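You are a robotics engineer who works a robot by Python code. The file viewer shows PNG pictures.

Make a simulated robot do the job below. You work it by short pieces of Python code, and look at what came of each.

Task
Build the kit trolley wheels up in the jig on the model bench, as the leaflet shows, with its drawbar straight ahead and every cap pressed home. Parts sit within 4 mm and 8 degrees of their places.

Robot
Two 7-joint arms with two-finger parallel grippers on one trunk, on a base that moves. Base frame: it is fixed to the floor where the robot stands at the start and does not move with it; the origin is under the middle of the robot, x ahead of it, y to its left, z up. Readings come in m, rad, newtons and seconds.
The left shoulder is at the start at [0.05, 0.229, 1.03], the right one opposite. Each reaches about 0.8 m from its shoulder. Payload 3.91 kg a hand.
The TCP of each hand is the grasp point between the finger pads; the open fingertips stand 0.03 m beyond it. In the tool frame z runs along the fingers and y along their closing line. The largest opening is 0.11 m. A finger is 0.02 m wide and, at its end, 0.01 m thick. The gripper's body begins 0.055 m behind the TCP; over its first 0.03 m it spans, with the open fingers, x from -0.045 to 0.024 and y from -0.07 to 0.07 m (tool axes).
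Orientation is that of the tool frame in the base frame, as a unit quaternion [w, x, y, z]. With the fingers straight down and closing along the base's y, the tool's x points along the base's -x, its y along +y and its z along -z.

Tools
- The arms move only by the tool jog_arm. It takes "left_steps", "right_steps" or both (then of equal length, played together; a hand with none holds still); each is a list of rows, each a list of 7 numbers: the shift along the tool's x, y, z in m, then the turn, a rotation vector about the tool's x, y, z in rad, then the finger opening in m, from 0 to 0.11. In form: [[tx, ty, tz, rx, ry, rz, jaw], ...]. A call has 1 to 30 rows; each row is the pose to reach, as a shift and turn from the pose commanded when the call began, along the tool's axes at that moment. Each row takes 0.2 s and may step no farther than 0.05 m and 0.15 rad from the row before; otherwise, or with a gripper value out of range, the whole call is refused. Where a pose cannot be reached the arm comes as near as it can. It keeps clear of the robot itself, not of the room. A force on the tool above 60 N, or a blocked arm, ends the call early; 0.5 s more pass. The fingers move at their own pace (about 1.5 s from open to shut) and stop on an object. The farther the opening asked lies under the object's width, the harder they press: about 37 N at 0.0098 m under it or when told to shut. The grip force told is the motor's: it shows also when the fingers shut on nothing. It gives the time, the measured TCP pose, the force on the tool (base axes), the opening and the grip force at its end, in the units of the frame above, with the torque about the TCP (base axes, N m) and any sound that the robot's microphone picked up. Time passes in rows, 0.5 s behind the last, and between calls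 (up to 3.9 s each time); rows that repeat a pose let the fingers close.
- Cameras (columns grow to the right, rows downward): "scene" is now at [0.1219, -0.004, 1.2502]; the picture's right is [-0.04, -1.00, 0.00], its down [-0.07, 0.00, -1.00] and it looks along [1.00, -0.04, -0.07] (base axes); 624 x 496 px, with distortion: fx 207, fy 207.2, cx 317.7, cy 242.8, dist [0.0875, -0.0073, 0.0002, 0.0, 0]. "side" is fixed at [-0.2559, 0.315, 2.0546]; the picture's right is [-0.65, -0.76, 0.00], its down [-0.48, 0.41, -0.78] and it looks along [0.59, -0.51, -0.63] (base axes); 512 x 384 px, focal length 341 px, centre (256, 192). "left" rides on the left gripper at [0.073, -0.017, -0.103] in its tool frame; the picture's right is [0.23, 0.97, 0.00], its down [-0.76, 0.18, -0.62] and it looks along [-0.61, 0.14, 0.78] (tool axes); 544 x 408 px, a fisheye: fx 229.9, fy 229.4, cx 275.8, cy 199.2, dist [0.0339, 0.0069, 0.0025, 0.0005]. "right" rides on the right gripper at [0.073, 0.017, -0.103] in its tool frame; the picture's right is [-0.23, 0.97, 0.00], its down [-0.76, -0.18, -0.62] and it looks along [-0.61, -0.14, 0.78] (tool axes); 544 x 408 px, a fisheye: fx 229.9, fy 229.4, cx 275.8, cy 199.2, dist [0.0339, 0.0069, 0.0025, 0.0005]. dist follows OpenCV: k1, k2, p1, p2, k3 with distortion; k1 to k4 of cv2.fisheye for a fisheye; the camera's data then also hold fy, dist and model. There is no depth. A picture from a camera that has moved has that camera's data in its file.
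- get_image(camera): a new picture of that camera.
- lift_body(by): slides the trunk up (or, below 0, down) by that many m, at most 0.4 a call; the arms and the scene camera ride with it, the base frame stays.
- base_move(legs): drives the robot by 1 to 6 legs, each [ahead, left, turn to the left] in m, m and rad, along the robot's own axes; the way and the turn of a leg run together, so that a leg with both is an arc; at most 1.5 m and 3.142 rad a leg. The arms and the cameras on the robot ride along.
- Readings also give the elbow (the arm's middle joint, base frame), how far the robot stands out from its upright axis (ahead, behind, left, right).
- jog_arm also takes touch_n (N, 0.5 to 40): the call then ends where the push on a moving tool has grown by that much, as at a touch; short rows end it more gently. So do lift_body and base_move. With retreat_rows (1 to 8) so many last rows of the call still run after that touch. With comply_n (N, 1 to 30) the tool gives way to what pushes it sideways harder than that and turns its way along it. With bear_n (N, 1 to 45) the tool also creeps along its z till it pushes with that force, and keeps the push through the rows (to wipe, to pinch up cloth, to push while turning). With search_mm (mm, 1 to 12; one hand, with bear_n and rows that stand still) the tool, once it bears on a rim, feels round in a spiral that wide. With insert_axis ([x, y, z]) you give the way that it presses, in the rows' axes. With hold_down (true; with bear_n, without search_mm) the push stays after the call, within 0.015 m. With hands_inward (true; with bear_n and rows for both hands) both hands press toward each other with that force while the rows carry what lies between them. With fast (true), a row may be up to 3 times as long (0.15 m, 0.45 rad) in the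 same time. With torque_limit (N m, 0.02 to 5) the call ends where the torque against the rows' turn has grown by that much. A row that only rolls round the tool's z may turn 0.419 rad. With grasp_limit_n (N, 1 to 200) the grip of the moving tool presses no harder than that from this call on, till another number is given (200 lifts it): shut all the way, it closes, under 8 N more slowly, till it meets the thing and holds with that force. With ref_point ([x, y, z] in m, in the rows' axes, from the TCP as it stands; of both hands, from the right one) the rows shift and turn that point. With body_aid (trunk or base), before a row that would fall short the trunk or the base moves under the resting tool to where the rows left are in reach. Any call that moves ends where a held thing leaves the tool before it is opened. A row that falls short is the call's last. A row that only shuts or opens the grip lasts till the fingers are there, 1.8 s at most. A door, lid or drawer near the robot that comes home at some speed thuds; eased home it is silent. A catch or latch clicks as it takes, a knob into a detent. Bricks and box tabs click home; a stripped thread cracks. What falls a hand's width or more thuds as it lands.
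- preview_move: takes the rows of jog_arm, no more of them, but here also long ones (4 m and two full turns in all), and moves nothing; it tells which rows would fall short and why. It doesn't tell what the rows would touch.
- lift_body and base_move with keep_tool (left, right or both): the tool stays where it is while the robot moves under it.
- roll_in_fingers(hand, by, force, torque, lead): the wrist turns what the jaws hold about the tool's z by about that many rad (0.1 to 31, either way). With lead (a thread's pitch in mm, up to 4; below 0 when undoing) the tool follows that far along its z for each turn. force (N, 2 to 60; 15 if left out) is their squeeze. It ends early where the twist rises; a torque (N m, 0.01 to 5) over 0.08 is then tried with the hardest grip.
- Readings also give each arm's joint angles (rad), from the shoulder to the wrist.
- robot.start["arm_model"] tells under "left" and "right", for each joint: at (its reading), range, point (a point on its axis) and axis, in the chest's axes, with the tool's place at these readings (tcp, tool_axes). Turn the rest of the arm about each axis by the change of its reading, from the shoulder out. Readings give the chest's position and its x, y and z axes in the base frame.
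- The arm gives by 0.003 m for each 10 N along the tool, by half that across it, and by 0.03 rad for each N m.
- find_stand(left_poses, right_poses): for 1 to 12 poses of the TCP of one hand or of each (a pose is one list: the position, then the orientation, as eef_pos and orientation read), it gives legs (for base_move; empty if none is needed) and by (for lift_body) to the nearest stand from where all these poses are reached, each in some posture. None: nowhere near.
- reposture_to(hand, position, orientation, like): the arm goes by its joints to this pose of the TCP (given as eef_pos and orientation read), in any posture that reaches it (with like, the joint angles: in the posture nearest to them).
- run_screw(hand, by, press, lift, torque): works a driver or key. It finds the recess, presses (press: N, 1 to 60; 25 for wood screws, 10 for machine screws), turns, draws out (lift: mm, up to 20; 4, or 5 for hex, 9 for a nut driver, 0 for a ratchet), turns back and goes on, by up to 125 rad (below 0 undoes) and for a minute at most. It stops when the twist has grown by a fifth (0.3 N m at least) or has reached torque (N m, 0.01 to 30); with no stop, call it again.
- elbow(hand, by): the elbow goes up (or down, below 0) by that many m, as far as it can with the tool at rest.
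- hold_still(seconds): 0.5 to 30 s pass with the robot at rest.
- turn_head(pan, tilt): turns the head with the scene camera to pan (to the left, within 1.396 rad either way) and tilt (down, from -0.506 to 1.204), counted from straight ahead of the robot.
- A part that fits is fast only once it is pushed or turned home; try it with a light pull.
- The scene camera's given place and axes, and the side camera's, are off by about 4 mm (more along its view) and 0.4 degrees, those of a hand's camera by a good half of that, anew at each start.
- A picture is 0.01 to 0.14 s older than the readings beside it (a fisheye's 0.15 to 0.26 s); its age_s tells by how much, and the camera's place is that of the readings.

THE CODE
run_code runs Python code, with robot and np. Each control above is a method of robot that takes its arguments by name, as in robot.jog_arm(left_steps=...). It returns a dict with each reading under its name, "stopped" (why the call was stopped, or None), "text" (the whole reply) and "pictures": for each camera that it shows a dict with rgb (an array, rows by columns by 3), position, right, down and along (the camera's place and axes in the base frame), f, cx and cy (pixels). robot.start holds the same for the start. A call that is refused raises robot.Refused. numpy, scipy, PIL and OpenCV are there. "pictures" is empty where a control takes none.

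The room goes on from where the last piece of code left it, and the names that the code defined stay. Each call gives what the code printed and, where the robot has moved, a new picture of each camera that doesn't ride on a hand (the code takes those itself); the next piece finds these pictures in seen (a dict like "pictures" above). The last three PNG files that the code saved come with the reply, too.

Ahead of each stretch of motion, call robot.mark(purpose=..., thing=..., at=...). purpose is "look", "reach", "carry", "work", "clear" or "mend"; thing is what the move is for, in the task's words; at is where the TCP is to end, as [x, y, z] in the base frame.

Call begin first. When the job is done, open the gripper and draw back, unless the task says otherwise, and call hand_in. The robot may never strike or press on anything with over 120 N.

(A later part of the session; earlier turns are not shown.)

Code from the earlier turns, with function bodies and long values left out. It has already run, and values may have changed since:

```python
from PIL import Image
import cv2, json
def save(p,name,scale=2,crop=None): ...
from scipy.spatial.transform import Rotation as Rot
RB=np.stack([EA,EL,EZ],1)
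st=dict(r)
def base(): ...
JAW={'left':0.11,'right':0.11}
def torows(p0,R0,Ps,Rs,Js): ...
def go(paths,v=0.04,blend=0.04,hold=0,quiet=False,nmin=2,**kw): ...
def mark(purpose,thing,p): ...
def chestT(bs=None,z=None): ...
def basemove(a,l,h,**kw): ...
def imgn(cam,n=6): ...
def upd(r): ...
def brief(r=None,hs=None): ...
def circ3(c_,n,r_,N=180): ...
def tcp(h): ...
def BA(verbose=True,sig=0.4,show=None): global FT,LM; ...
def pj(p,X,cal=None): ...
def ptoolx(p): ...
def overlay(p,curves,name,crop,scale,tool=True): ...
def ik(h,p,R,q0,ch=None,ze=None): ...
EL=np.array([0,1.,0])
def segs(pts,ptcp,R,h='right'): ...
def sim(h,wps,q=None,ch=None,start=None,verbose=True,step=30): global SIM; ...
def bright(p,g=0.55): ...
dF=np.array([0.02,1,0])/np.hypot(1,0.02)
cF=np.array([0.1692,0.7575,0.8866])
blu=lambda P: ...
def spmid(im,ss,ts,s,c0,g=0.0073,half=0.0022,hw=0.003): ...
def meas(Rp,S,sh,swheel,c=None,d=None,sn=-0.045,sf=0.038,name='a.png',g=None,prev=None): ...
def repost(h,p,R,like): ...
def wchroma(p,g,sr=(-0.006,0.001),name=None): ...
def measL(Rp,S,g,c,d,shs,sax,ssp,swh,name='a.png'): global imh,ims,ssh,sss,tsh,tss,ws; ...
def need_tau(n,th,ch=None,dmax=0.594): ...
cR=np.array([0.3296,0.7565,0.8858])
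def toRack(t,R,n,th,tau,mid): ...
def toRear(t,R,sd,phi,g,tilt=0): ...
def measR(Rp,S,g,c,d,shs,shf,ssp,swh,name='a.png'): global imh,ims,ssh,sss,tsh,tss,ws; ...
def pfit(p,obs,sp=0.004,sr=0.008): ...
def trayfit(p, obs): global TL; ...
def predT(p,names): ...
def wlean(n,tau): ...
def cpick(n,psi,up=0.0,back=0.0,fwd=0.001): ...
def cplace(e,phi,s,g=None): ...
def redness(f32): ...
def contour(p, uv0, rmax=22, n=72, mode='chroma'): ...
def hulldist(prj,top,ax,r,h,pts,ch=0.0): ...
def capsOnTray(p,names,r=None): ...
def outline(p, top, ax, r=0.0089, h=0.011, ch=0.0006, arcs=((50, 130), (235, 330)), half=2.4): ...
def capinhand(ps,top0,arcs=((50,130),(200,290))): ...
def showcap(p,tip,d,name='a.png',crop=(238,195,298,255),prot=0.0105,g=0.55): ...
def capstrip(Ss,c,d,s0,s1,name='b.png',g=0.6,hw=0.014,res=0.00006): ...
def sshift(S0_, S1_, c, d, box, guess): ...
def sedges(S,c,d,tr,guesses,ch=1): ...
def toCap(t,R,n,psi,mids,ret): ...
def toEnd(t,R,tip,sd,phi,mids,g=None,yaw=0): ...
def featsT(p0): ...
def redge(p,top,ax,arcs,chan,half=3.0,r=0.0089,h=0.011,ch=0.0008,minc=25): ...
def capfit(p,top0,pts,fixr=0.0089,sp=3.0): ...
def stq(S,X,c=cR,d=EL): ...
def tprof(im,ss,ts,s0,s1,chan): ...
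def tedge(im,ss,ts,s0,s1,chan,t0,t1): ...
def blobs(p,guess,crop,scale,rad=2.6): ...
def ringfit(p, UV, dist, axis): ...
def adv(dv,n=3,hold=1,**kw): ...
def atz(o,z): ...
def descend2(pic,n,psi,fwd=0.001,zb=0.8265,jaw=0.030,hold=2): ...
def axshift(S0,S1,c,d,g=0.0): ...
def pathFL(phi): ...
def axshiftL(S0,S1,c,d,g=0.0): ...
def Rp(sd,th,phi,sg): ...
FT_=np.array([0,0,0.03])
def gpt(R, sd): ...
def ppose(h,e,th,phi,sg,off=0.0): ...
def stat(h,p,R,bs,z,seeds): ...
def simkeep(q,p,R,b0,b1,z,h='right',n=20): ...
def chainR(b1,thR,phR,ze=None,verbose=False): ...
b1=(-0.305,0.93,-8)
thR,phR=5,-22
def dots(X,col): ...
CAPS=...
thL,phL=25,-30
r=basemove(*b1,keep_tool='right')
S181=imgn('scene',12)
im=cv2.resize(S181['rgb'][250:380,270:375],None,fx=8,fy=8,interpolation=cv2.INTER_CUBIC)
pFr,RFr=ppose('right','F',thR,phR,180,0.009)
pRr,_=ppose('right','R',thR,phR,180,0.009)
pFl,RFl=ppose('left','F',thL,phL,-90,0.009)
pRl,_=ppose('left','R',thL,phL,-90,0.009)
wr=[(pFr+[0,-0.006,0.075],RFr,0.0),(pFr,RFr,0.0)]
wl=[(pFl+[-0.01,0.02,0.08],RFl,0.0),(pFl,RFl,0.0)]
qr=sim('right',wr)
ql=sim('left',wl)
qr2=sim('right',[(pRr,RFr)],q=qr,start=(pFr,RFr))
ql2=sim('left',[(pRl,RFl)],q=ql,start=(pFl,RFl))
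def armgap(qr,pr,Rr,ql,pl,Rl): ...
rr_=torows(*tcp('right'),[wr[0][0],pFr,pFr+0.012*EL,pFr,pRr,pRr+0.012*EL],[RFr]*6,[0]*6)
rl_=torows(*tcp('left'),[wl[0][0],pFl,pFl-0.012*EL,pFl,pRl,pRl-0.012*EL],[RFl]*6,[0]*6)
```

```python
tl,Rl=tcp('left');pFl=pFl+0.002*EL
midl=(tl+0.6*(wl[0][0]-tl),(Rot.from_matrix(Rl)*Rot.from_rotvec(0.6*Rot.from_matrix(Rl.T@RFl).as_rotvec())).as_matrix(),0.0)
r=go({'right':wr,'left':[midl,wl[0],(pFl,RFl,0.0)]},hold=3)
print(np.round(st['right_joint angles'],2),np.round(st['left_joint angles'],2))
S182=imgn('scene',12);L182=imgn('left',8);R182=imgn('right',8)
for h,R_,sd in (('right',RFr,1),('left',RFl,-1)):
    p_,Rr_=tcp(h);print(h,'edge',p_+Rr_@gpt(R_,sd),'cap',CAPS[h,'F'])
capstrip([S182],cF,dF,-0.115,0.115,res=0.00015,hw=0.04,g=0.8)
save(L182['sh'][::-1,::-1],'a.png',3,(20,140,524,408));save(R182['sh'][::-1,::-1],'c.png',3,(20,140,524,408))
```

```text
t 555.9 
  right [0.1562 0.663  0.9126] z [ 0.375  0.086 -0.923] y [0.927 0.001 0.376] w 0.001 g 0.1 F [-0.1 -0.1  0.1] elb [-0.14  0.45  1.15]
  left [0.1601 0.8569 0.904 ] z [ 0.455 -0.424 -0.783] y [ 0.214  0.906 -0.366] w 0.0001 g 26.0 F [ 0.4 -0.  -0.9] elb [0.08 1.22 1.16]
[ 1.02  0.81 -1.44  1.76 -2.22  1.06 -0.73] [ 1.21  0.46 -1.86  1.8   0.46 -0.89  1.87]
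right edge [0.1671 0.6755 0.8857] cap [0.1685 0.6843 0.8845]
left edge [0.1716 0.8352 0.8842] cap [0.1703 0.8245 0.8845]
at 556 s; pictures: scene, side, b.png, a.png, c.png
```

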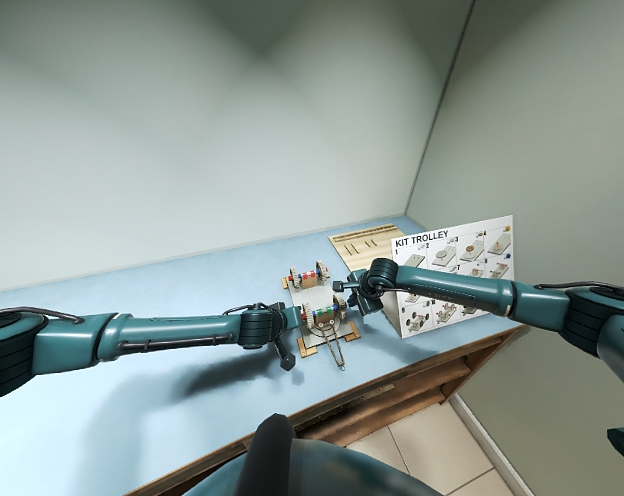

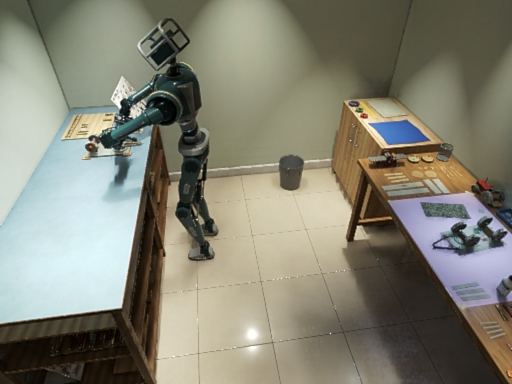

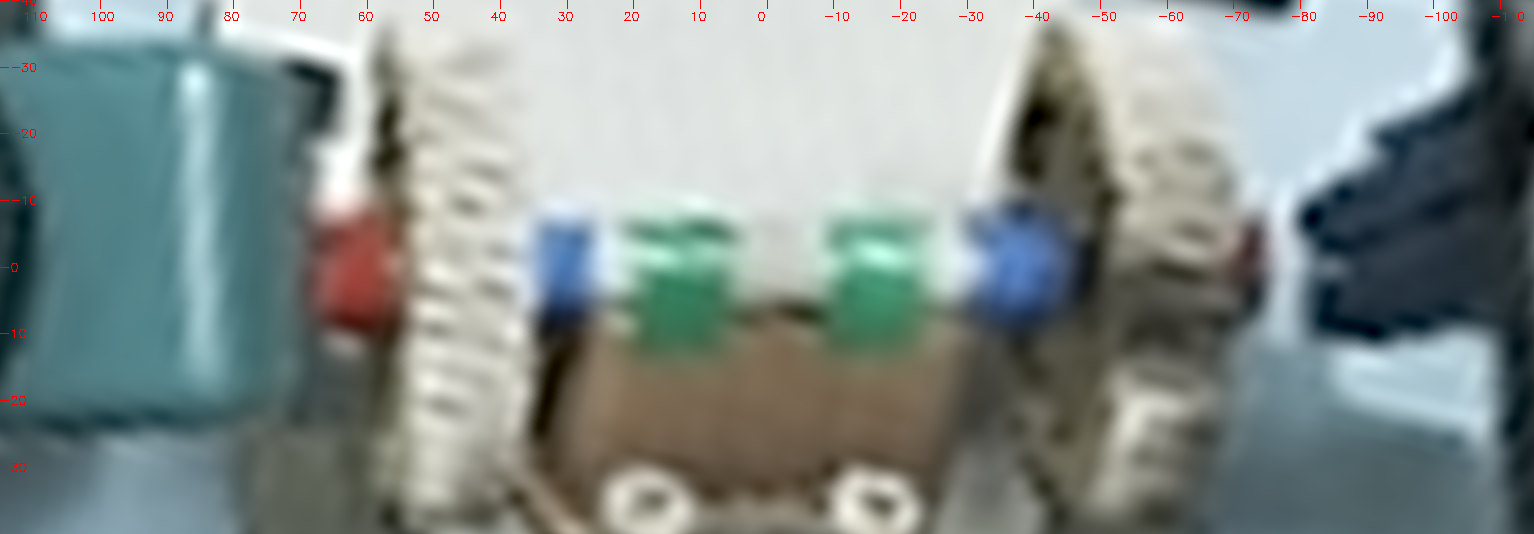

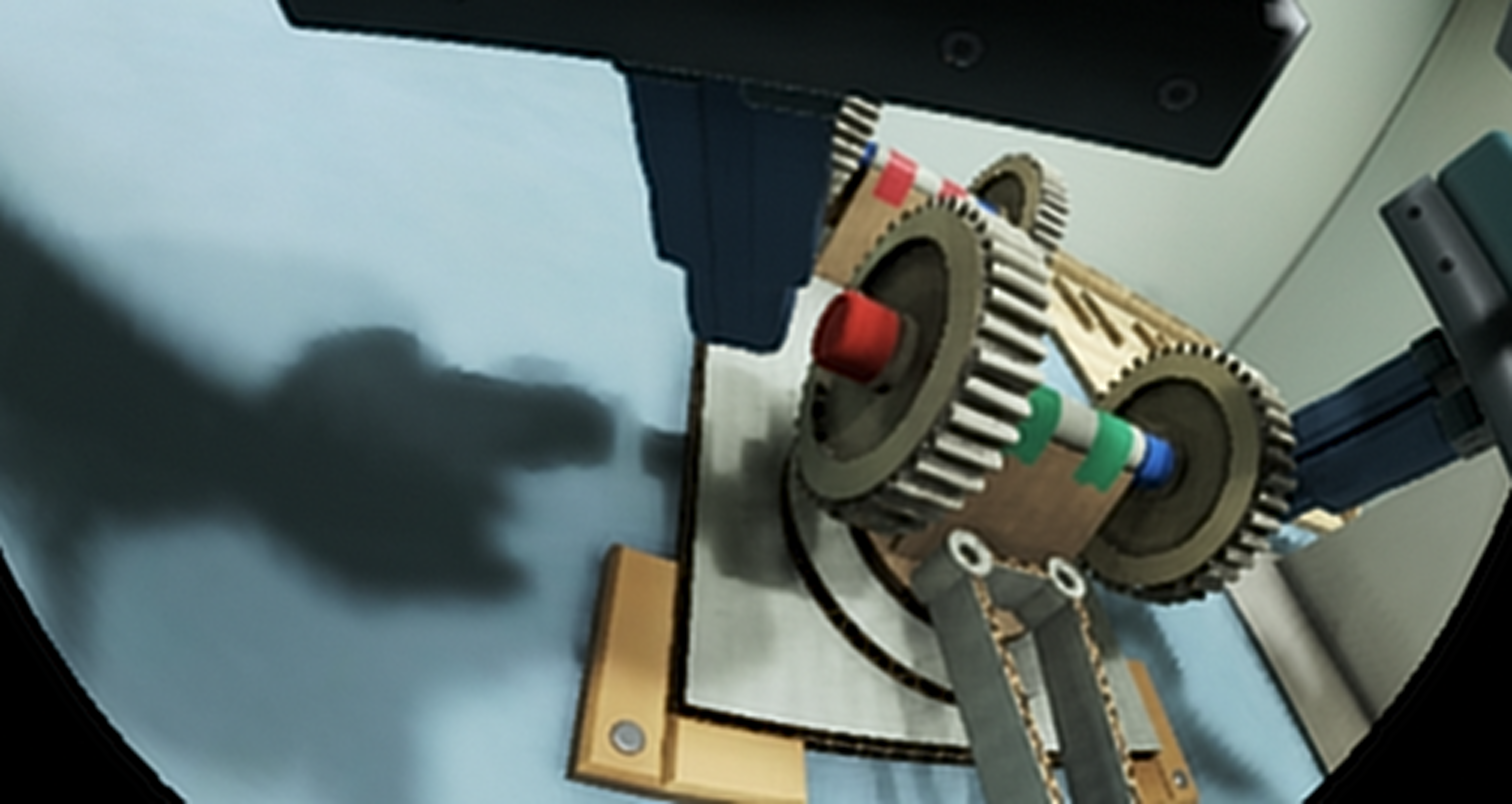

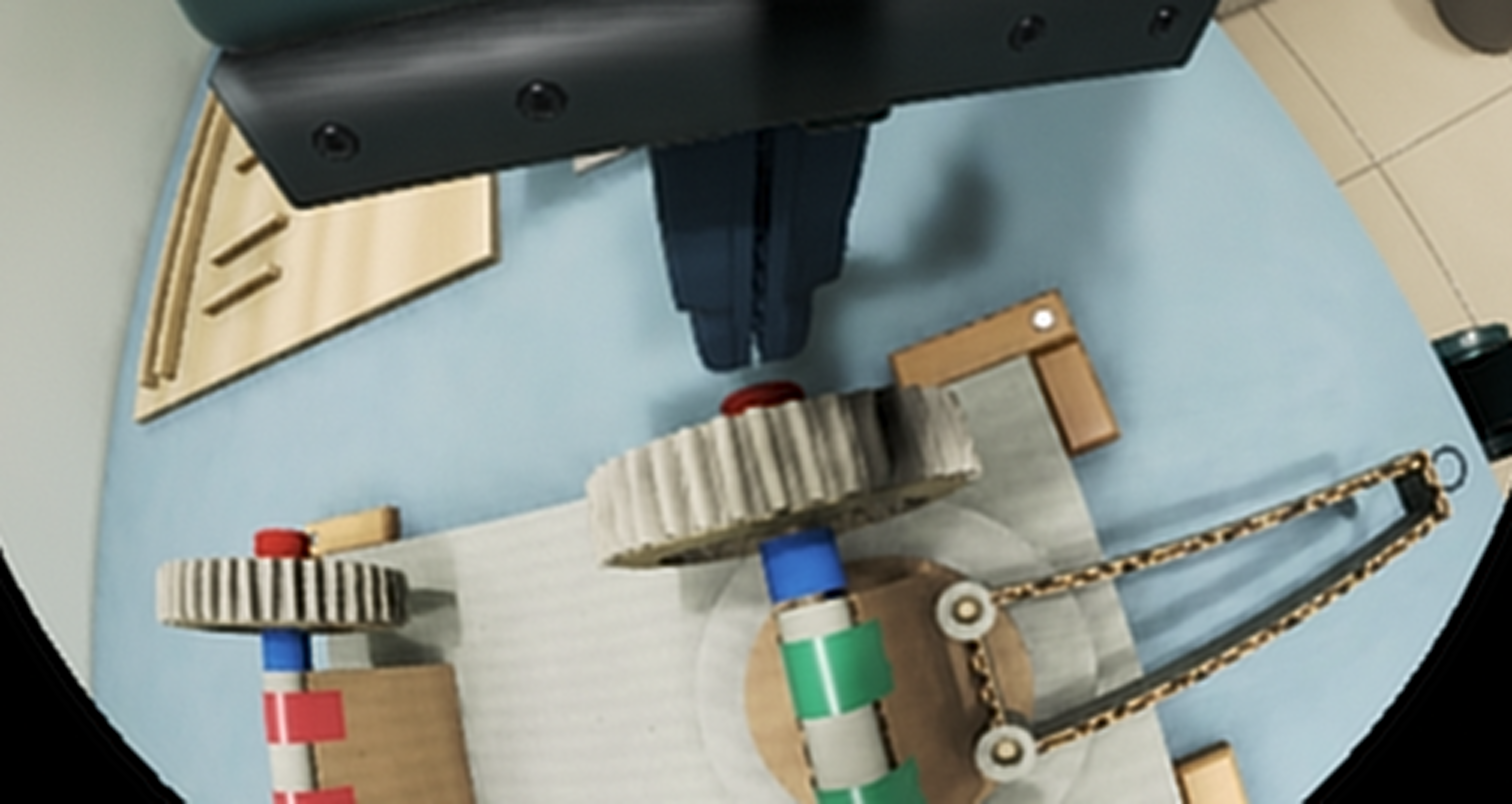

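```python
def capcurves(c,sd,d):
    c=np.array([c[0],c[1],0.886]);return [circ3(c,d,0.0083,40),circ3(c+sd*0.0106*d,d,0.0089,40),c[None]]
def edgecurve(p,sd):
    t_,R_=ptoolx(p);g=gpt(R_,sd);e=np.array([0,1.,0]) if g[0] else np.array([1.,0,0]);return [t_+(g+np.linspace(-0.01,0.01,11)[:,None]*e)@R_.T]
def showpress(Lp,Rp_,e,d):
    a=overlay(bright(Lp,0.7),capcurves(CAPS['left',e],-1,d)+edgecurve(Lp,-1),None,(255,215,335,285),10,tool=False)
    b=overlay(bright(Rp_,0.7),capcurves(CAPS['right',e],1,d)+edgecurve(Rp_,1),None,(235,225,315,295),10,tool=False)
    Image.fromarray(np.hstack([a,b])).save('a.png')
showpress(L182,R182,'F',dF)
print(edgecurve(L182,-1)[0][5],edgecurve(R182,1)[0][5])
```

```text
[0.1713 0.8355 0.8842] [0.1669 0.6752 0.8858]
at 556 s; pictures: a.png
```

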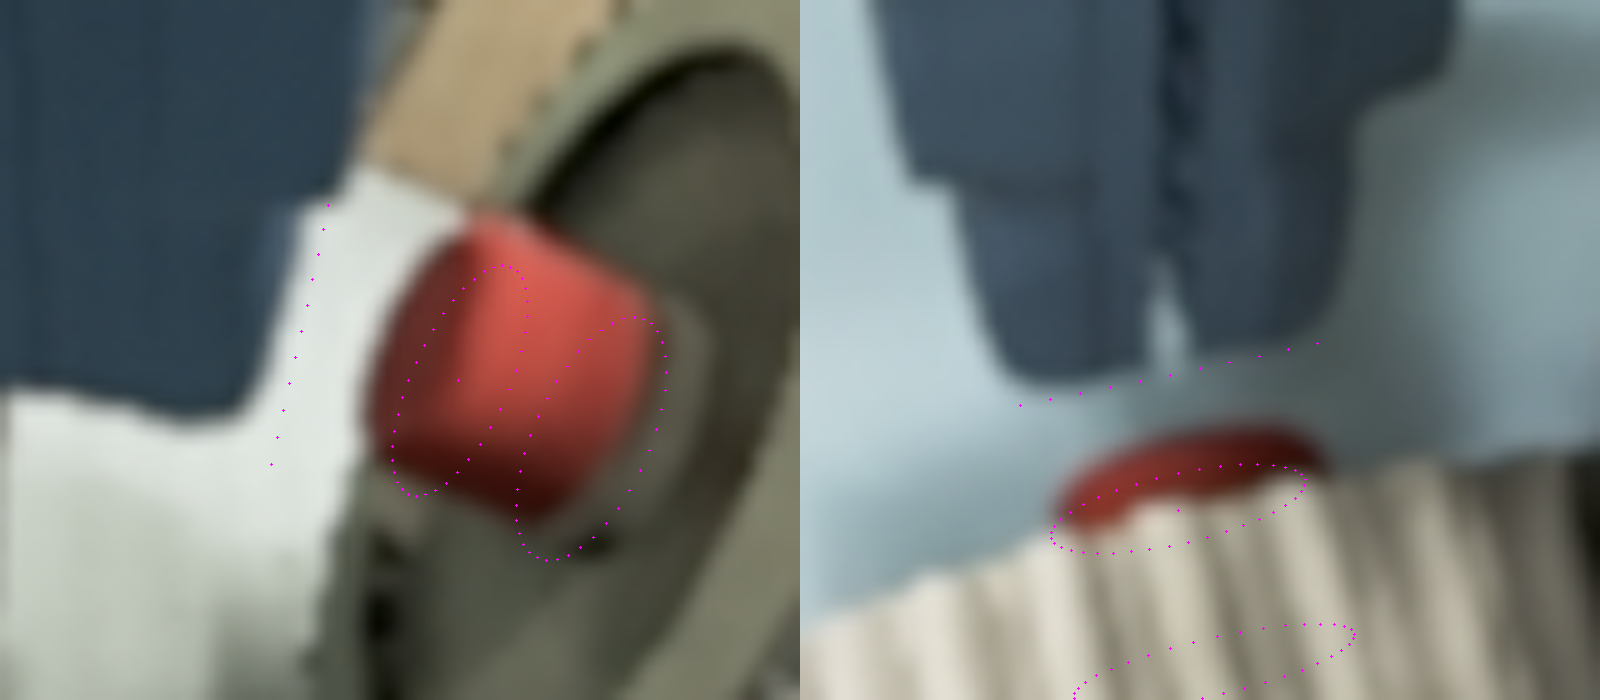

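```python
def squeeze(gr,gl,er,el,d,n=5,touch=9,latr=np.zeros(3),latl=np.zeros(3),pre=0.001,hold=1):
    Rr_=tcp('right')[1];Rl_=tcp('left')[1];rr=[];rl=[]
    seq=[((gr-pre)*k,(gl-pre)*k,min(1,1.5*k)) for k in ((0.3,0.7,1.0) if max(gr,gl)>0.002 else ())]+[(gr-pre+(er+pre)*k/n,gl-pre+(el+pre)*k/n,1) for k in range(1,n+1)]
    seq+=[seq[-1]]*hold
    for a_,b_,k in seq:
        rr.append(list(Rr_.T@(a_*d+k*latr))+[0,0,0,0.0]);rl.append(list(Rl_.T@(-b_*d+k*latl))+[0,0,0,0.0])
    r=upd(robot.jog_arm(right_steps=rr,left_steps=rl,touch_n=touch));brief(r);return r
mark('work','red caps of the front axle',ppose('right','F',thR,phR,180)[0])
r=squeeze(0.0069,0.0097,0.0034,0.0015,dF,n=6,latl=np.array([0.0005,0,0.001]))
S183=imgn('scene',12);L183=imgn('left',8);R183=imgn('right',8)
capstrip([S182,S183],cF,dF,-0.1,0.1,res=0.00013,hw=0.02,g=0.8)
save(L183['sh'][::-1,::-1],'a.png',3,(20,140,524,408));save(R183['sh'][::-1,::-1],'c.png',3,(20,140,524,408))
```

```text
t 558.1 ['heard: snap']
  right [0.1576 0.6713 0.9112] z [ 0.375  0.078 -0.924] y [ 0.927 -0.     0.376] w 0.001 g 0.1 F [ 0.4 -3.3 -0.7] elb [-0.13  0.46  1.15]
  left [0.1597 0.8471 0.9048] z [ 0.457 -0.418 -0.785] y [ 0.21   0.909 -0.361] w 0.0001 g 26.6 F [ 0.1  4.7 -0.4] elb [0.07 1.21 1.16]
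at 558 s; pictures: scene, side, b.png, a.png, c.png
```

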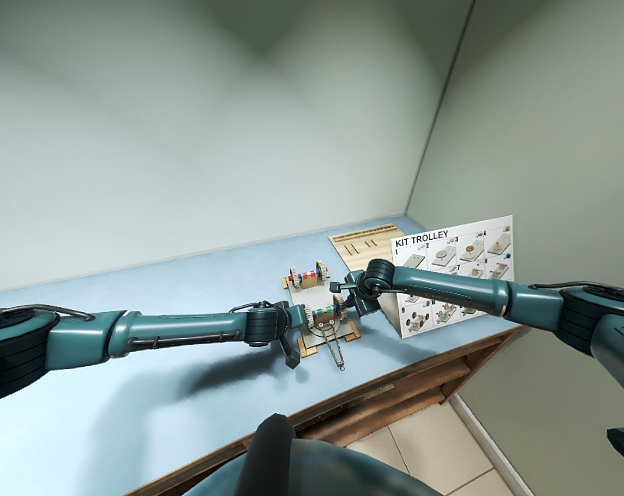

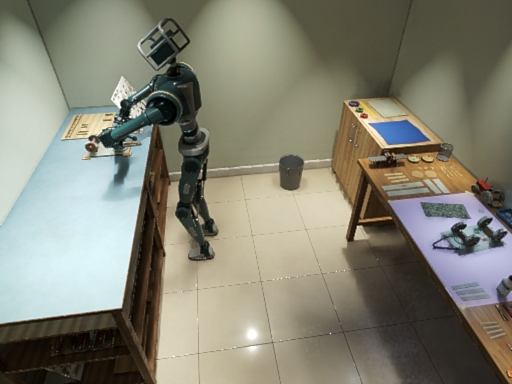

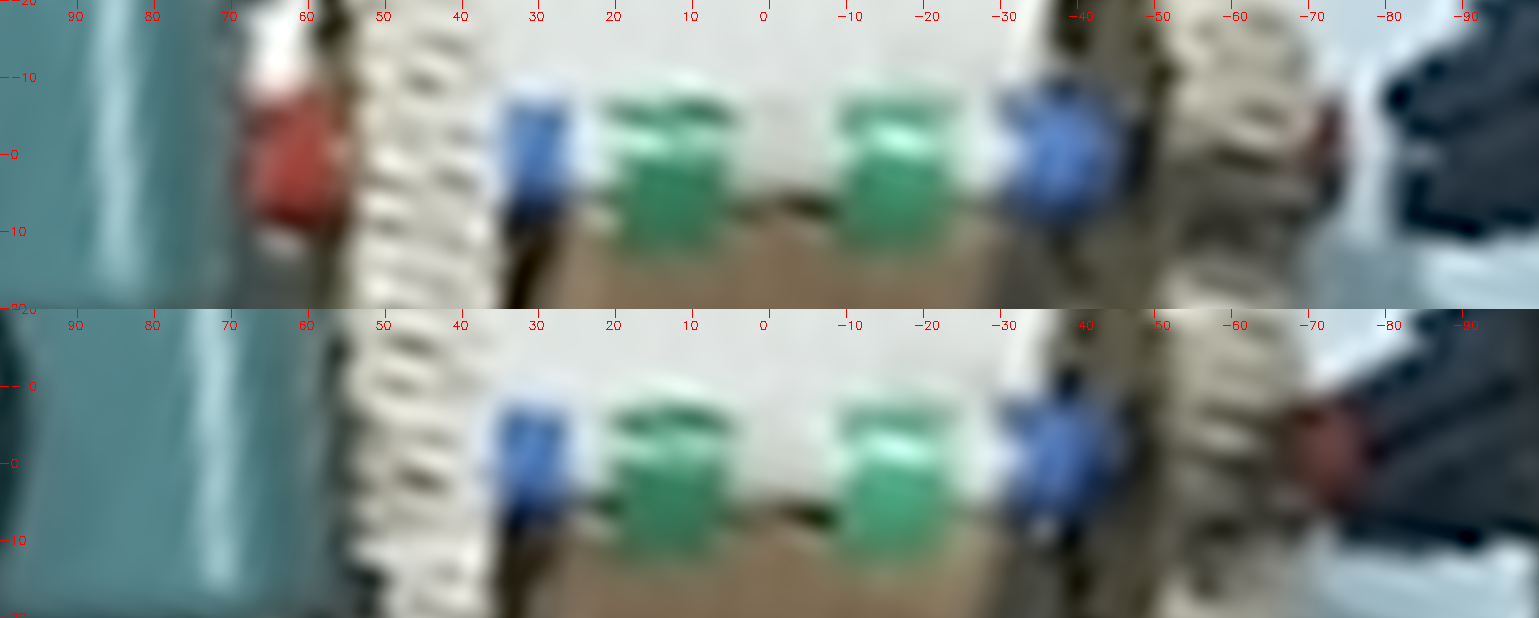

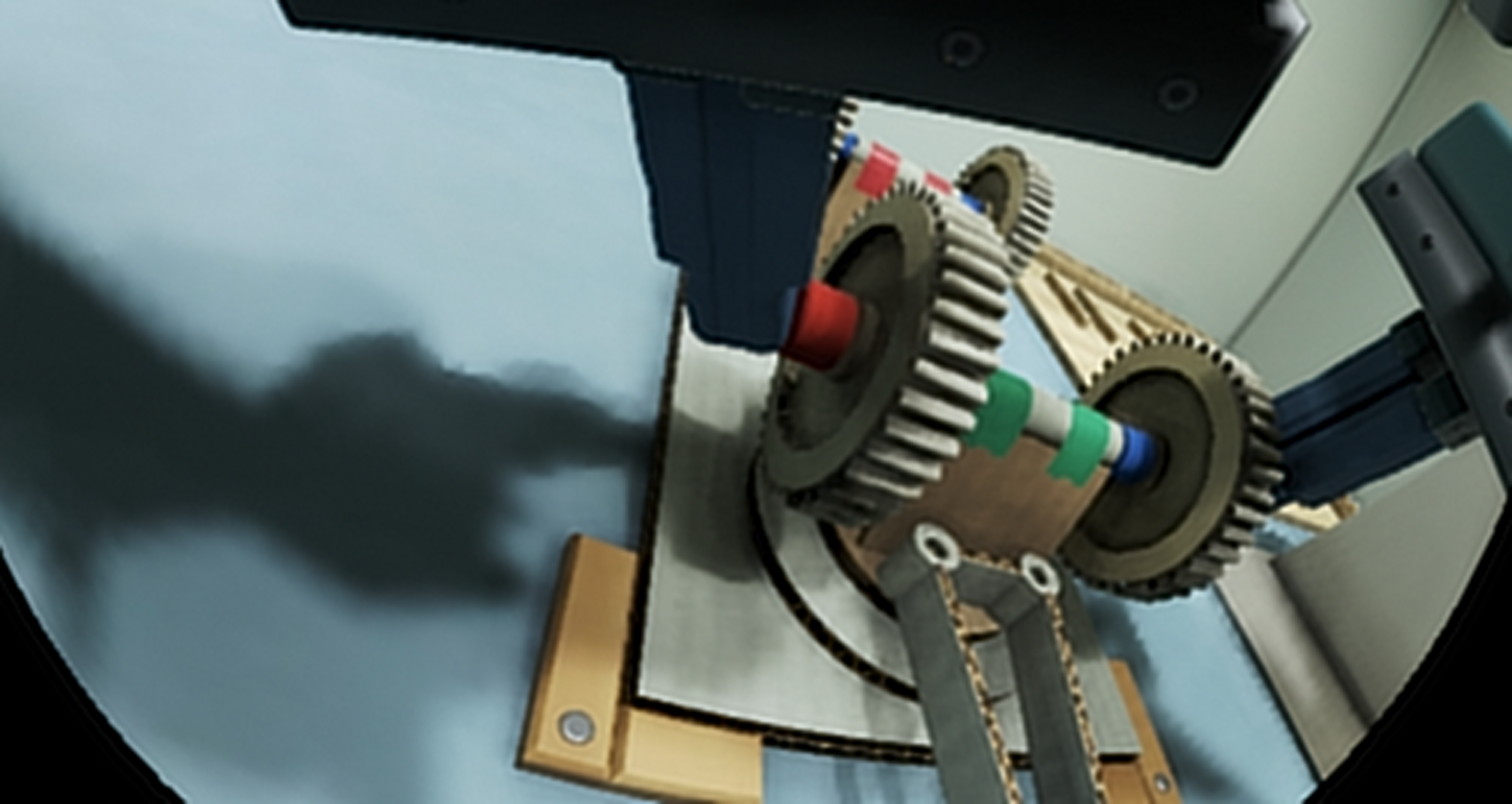

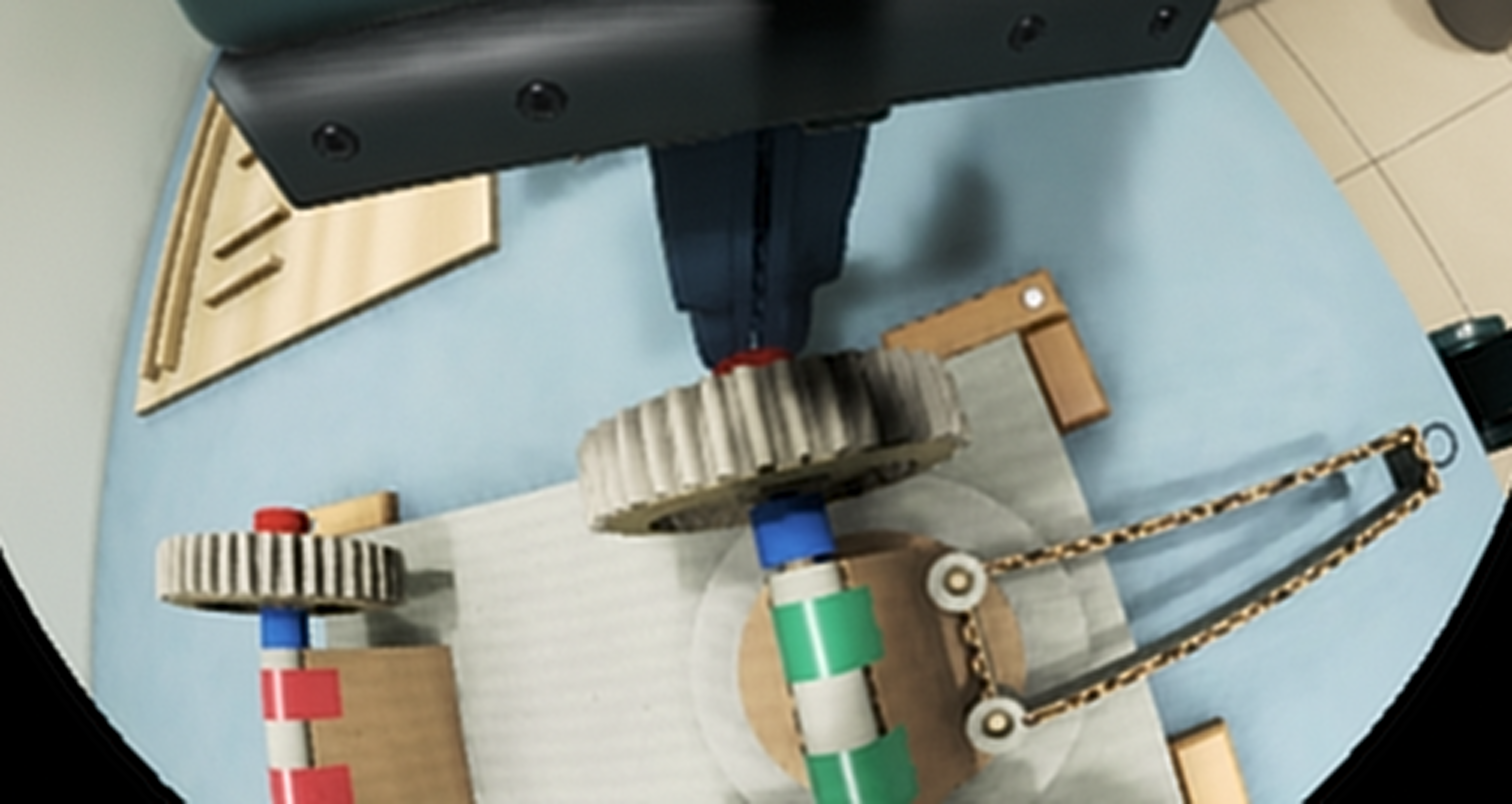

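```python
r=squeeze(0,0,0.002,0.0002,dF,n=3,pre=0.0,hold=2,touch=8)
print([(h,(np.array(st[h+'_mean force'])@RB).round(1)) for h in ('right','left')])
S184=imgn('scene',12);L184=imgn('left',8);R184=imgn('right',8)
capstrip([S182,S184],cF,dF,-0.1,0.1,res=0.00013,hw=0.02,g=0.8)
save(R184['sh'][::-1,::-1],'c.png',3,(20,140,524,408))
```

```text
t 559.3 
  right [0.1575 0.6716 0.9111] z [ 0.374  0.075 -0.924] y [ 0.927 -0.002  0.375] w 0.001 g 0.1 F [ 0.1 -6.2  1. ] elb [-0.13  0.46  1.15]
  left [0.1599 0.8474 0.9048] z [ 0.458 -0.416 -0.786] y [ 0.208  0.909 -0.36 ] w 0.0001 g 26.4 F [-0.4  5.8  0.9] elb [0.07 1.21 1.16]
[('right', array([ 0.1, -5.4,  0.6])), ('left', array([-0. ,  5.2,  0.9]))]
at 559 s; pictures: scene, side, b.png, c.png
```

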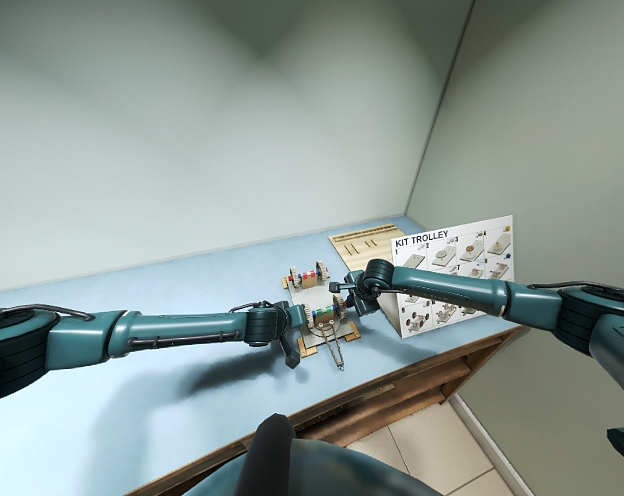

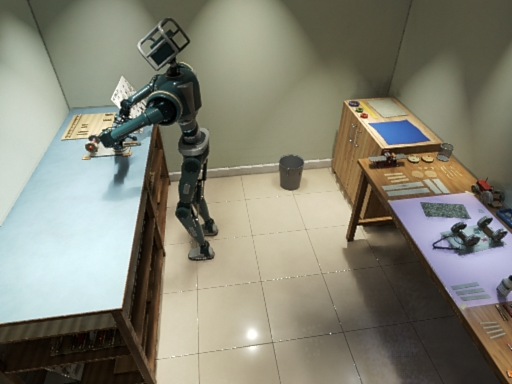

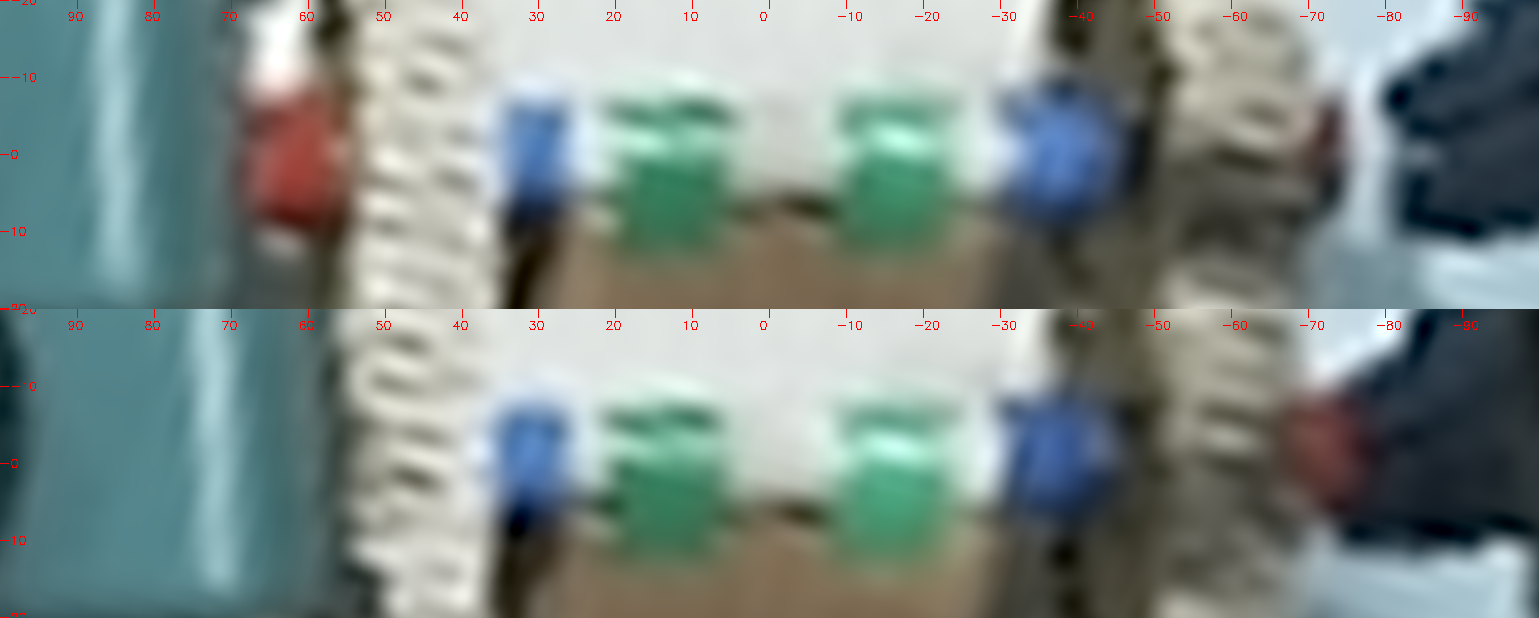

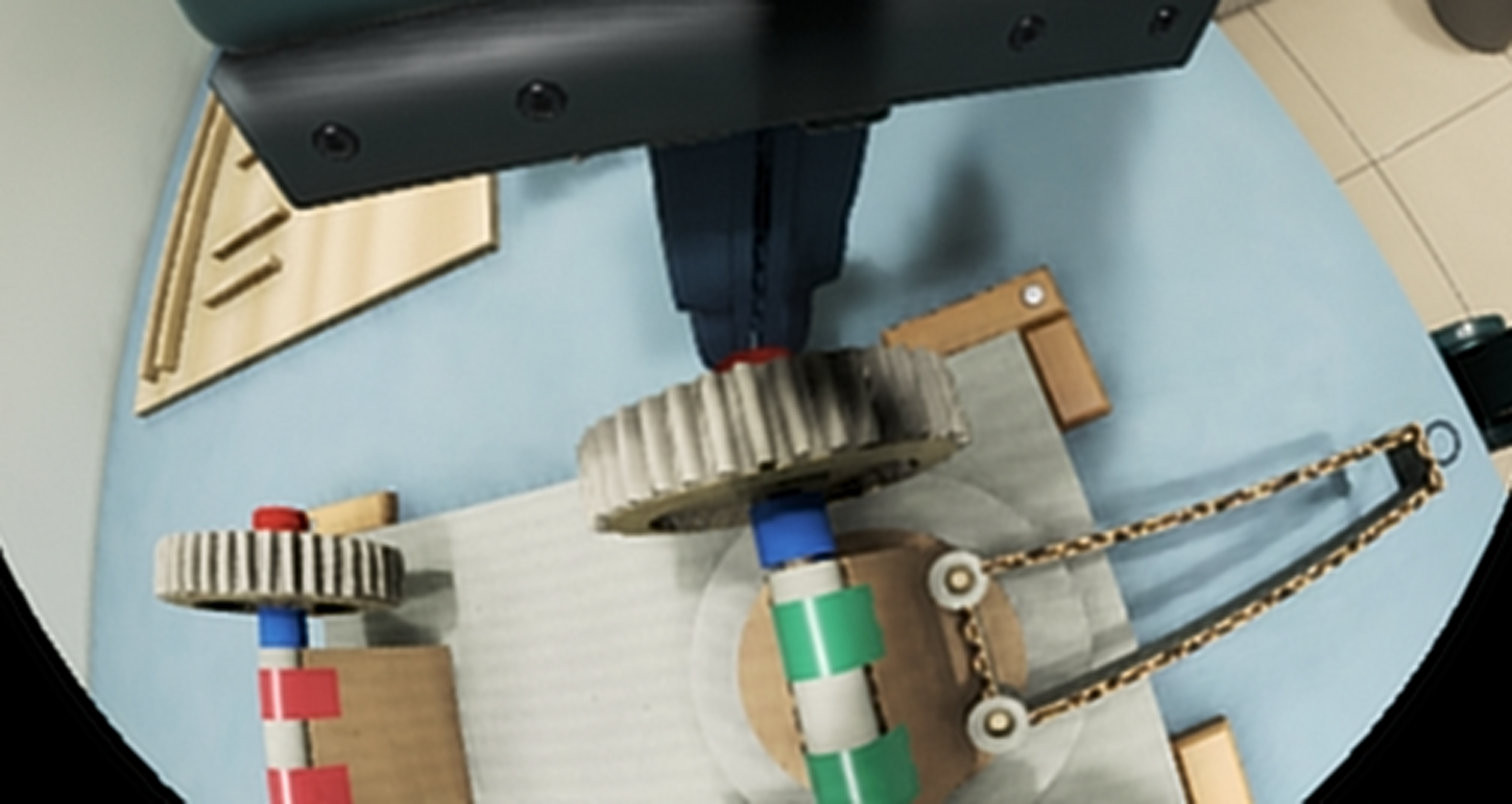

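```python
tr,Rr_=tcp('right');tl,Rl_=tcp('left')
dr=np.array([0.1611,-0.0108,0.0]);dl=np.array([0.1593,0.012,0.0])
wr=[(tr+[0.003,-0.016,0],Rr_,0.0),(tr+[0.14,-0.016,0],Rr_,0.0),(tr+dr,Rr_,0.0)]
wl=[(tl+[0.003,0.017,0],Rl_,0.0),(tl+[0.14,0.017,0],Rl_,0.0),(tl+dl,Rl_,0.0)]
sim('right',wr);sim('left',wl)
mark('reach','red caps of the rear axle',ppose('right','R',thR,phR,180)[0])
r=go({'right':wr,'left':wl},v=0.03,blend=0.016,hold=2)
print(np.round(st['right_joint angles'],2),np.round(st['left_joint angles'],2))
S185=imgn('scene',12);L185=imgn('left',8);R185=imgn('right',8)
print(edgecurve(L185,-1)[0][5],edgecurve(R185,1)[0][5],CAPS['left','R'],CAPS['right','R'])
capstrip([S185],cR,EL,-0.115,0.115,res=0.00015,hw=0.04,g=0.8)
showpress(L185,R185,'R',EL)
```

```text
right err 0.0000 {'leaf': 0.033, 'wall': 0.341, 'back': 0.337, 'bench': 0.117, 'obj': 0.037} margin 0.63 dq 0.18 q4 0.88 q6 0.98 q [ 1.17  0.34 -1.38  0.88 -1.97  0.98 -1.2 ] elb [-0.03  0.56  1.15]
left err 0.0000 {'leaf': 0.271, 'wall': 0.769, 'back': 0.354, 'bench': 0.101, 'obj': 0.038} margin 0.63 dq 0.13 q4 1.17 q6 0.51 q [ 1.34  0.3  -1.93  1.17  1.06 -0.51  1.33] elb [0.09 1.17 1.19]
t 561.4 
  right [0.3178 0.6654 0.9122] z [ 0.375  0.087 -0.923] y [0.926 0.001 0.376] w 0.001 g 0.0 F [-0.8  0.5  0.3] elb [-0.03  0.57  1.15]
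  left [0.3194 0.8569 0.9046] z [ 0.454 -0.424 -0.784] y [ 0.214  0.906 -0.365] w 0.0001 g 25.8 F [ 0.8  0.  -0.4] elb [0.09 1.16 1.19]
[ 1.16  0.34 -1.37  0.88 -1.97  0.98 -1.21] [ 1.34  0.29 -1.94  1.15  1.08 -0.49  1.32]
[0.3305 0.8357 0.884 ] [0.3285 0.6777 0.8844] [0.3296 0.8267 0.8845] [0.3296 0.6867 0.8845]
at 561 s; pictures: scene, side, b.png, a.png
```

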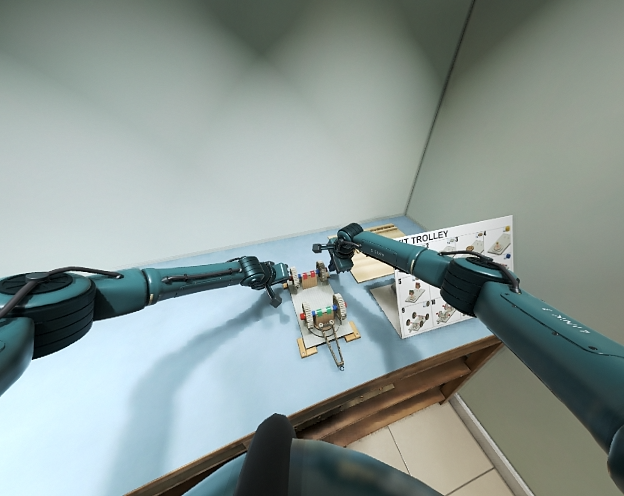

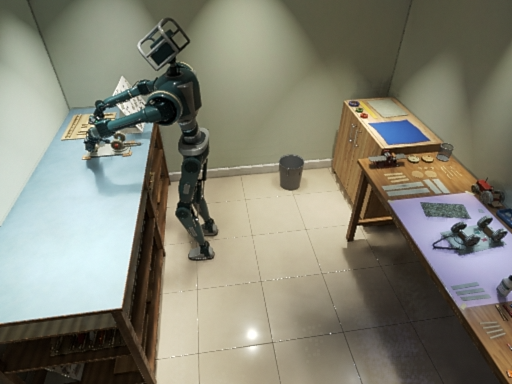

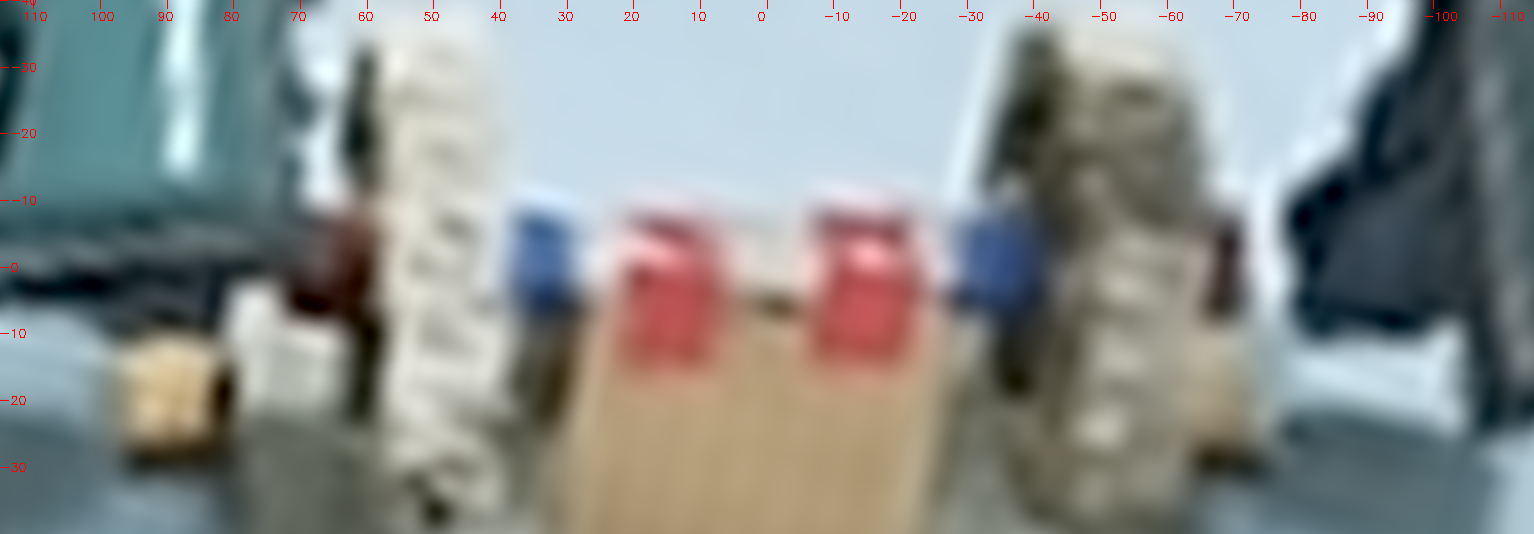

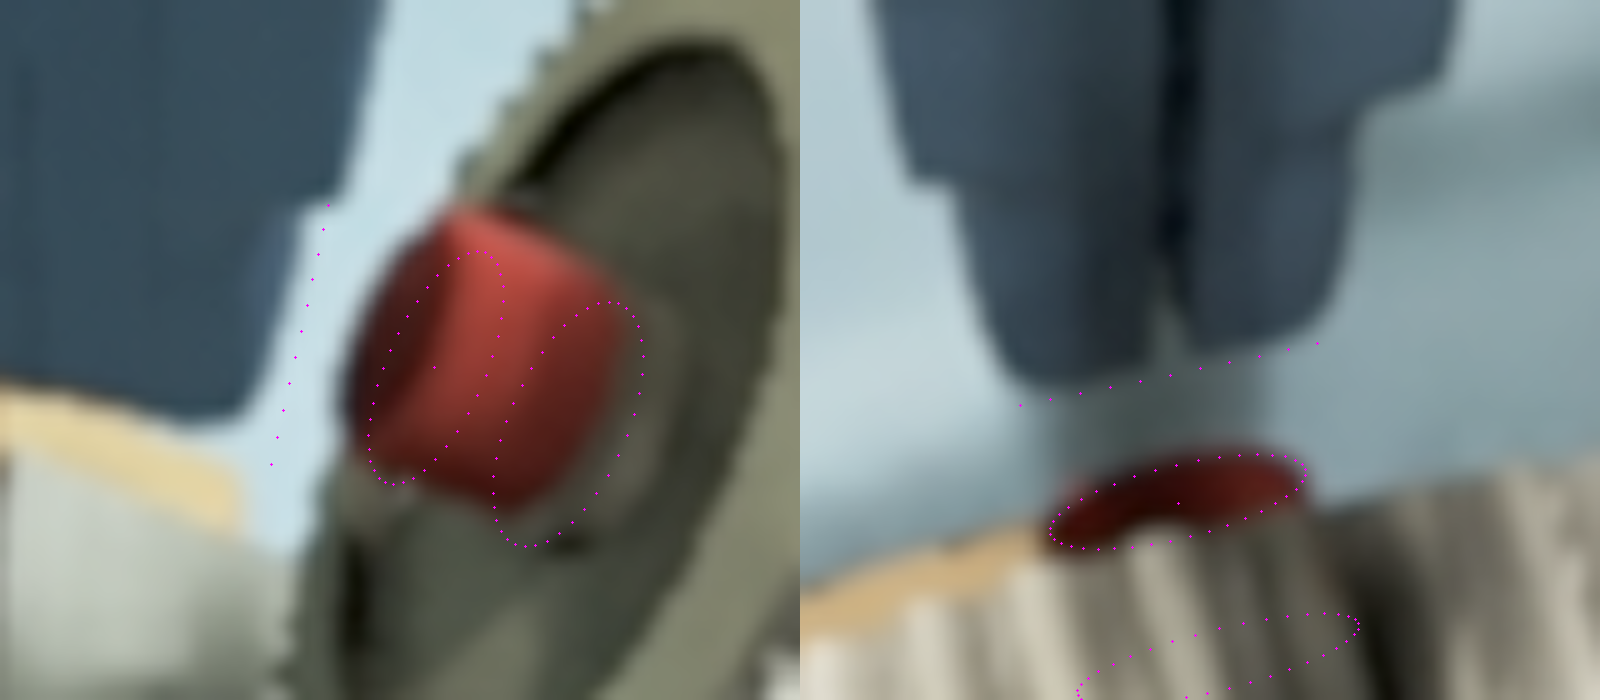

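```python
mark('work','red caps of the rear axle',ppose('right','R',thR,phR,180)[0])
r=squeeze(0.0078,0.0078,0.0028,0.0046,EL,n=7,hold=2,latl=np.array([0.0005,0,0.001]),latr=np.array([0.0007,0,0.0003]))
print([(h,(np.array(st[h+'_mean force'])@RB).round(1)) for h in ('right','left')])
S186=imgn('scene',12);L186=imgn('left',8);R186=imgn('right',8)
capstrip([S185,S186],cR,EL,-0.1,0.1,res=0.00013,hw=0.02,g=0.8)
save(L186['sh'][::-1,::-1],'a.png',3,(20,140,524,408));save(R186['sh'][::-1,::-1],'c.png',3,(20,140,524,408))
```

```text
t 564.0 ['heard: snap']
  right [0.3195 0.6719 0.9132] z [ 0.374  0.077 -0.924] y [ 0.927 -0.001  0.375] w 0.001 g 0.0 F [ 0.2 -4.4 -0.1] elb [-0.03  0.57  1.15]
  left [0.3212 0.848  0.9062] z [ 0.459 -0.413 -0.787] y [ 0.206  0.911 -0.358] w 0.0001 g 25.5 F [-0.3  4.6  0. ] elb [0.1  1.15 1.19]
[('right', array([-0.2, -5.5,  0.1])), ('left', array([-0.6,  5.4, -0. ]))]
at 564 s; pictures: scene, side, b.png, a.png, c.png
```

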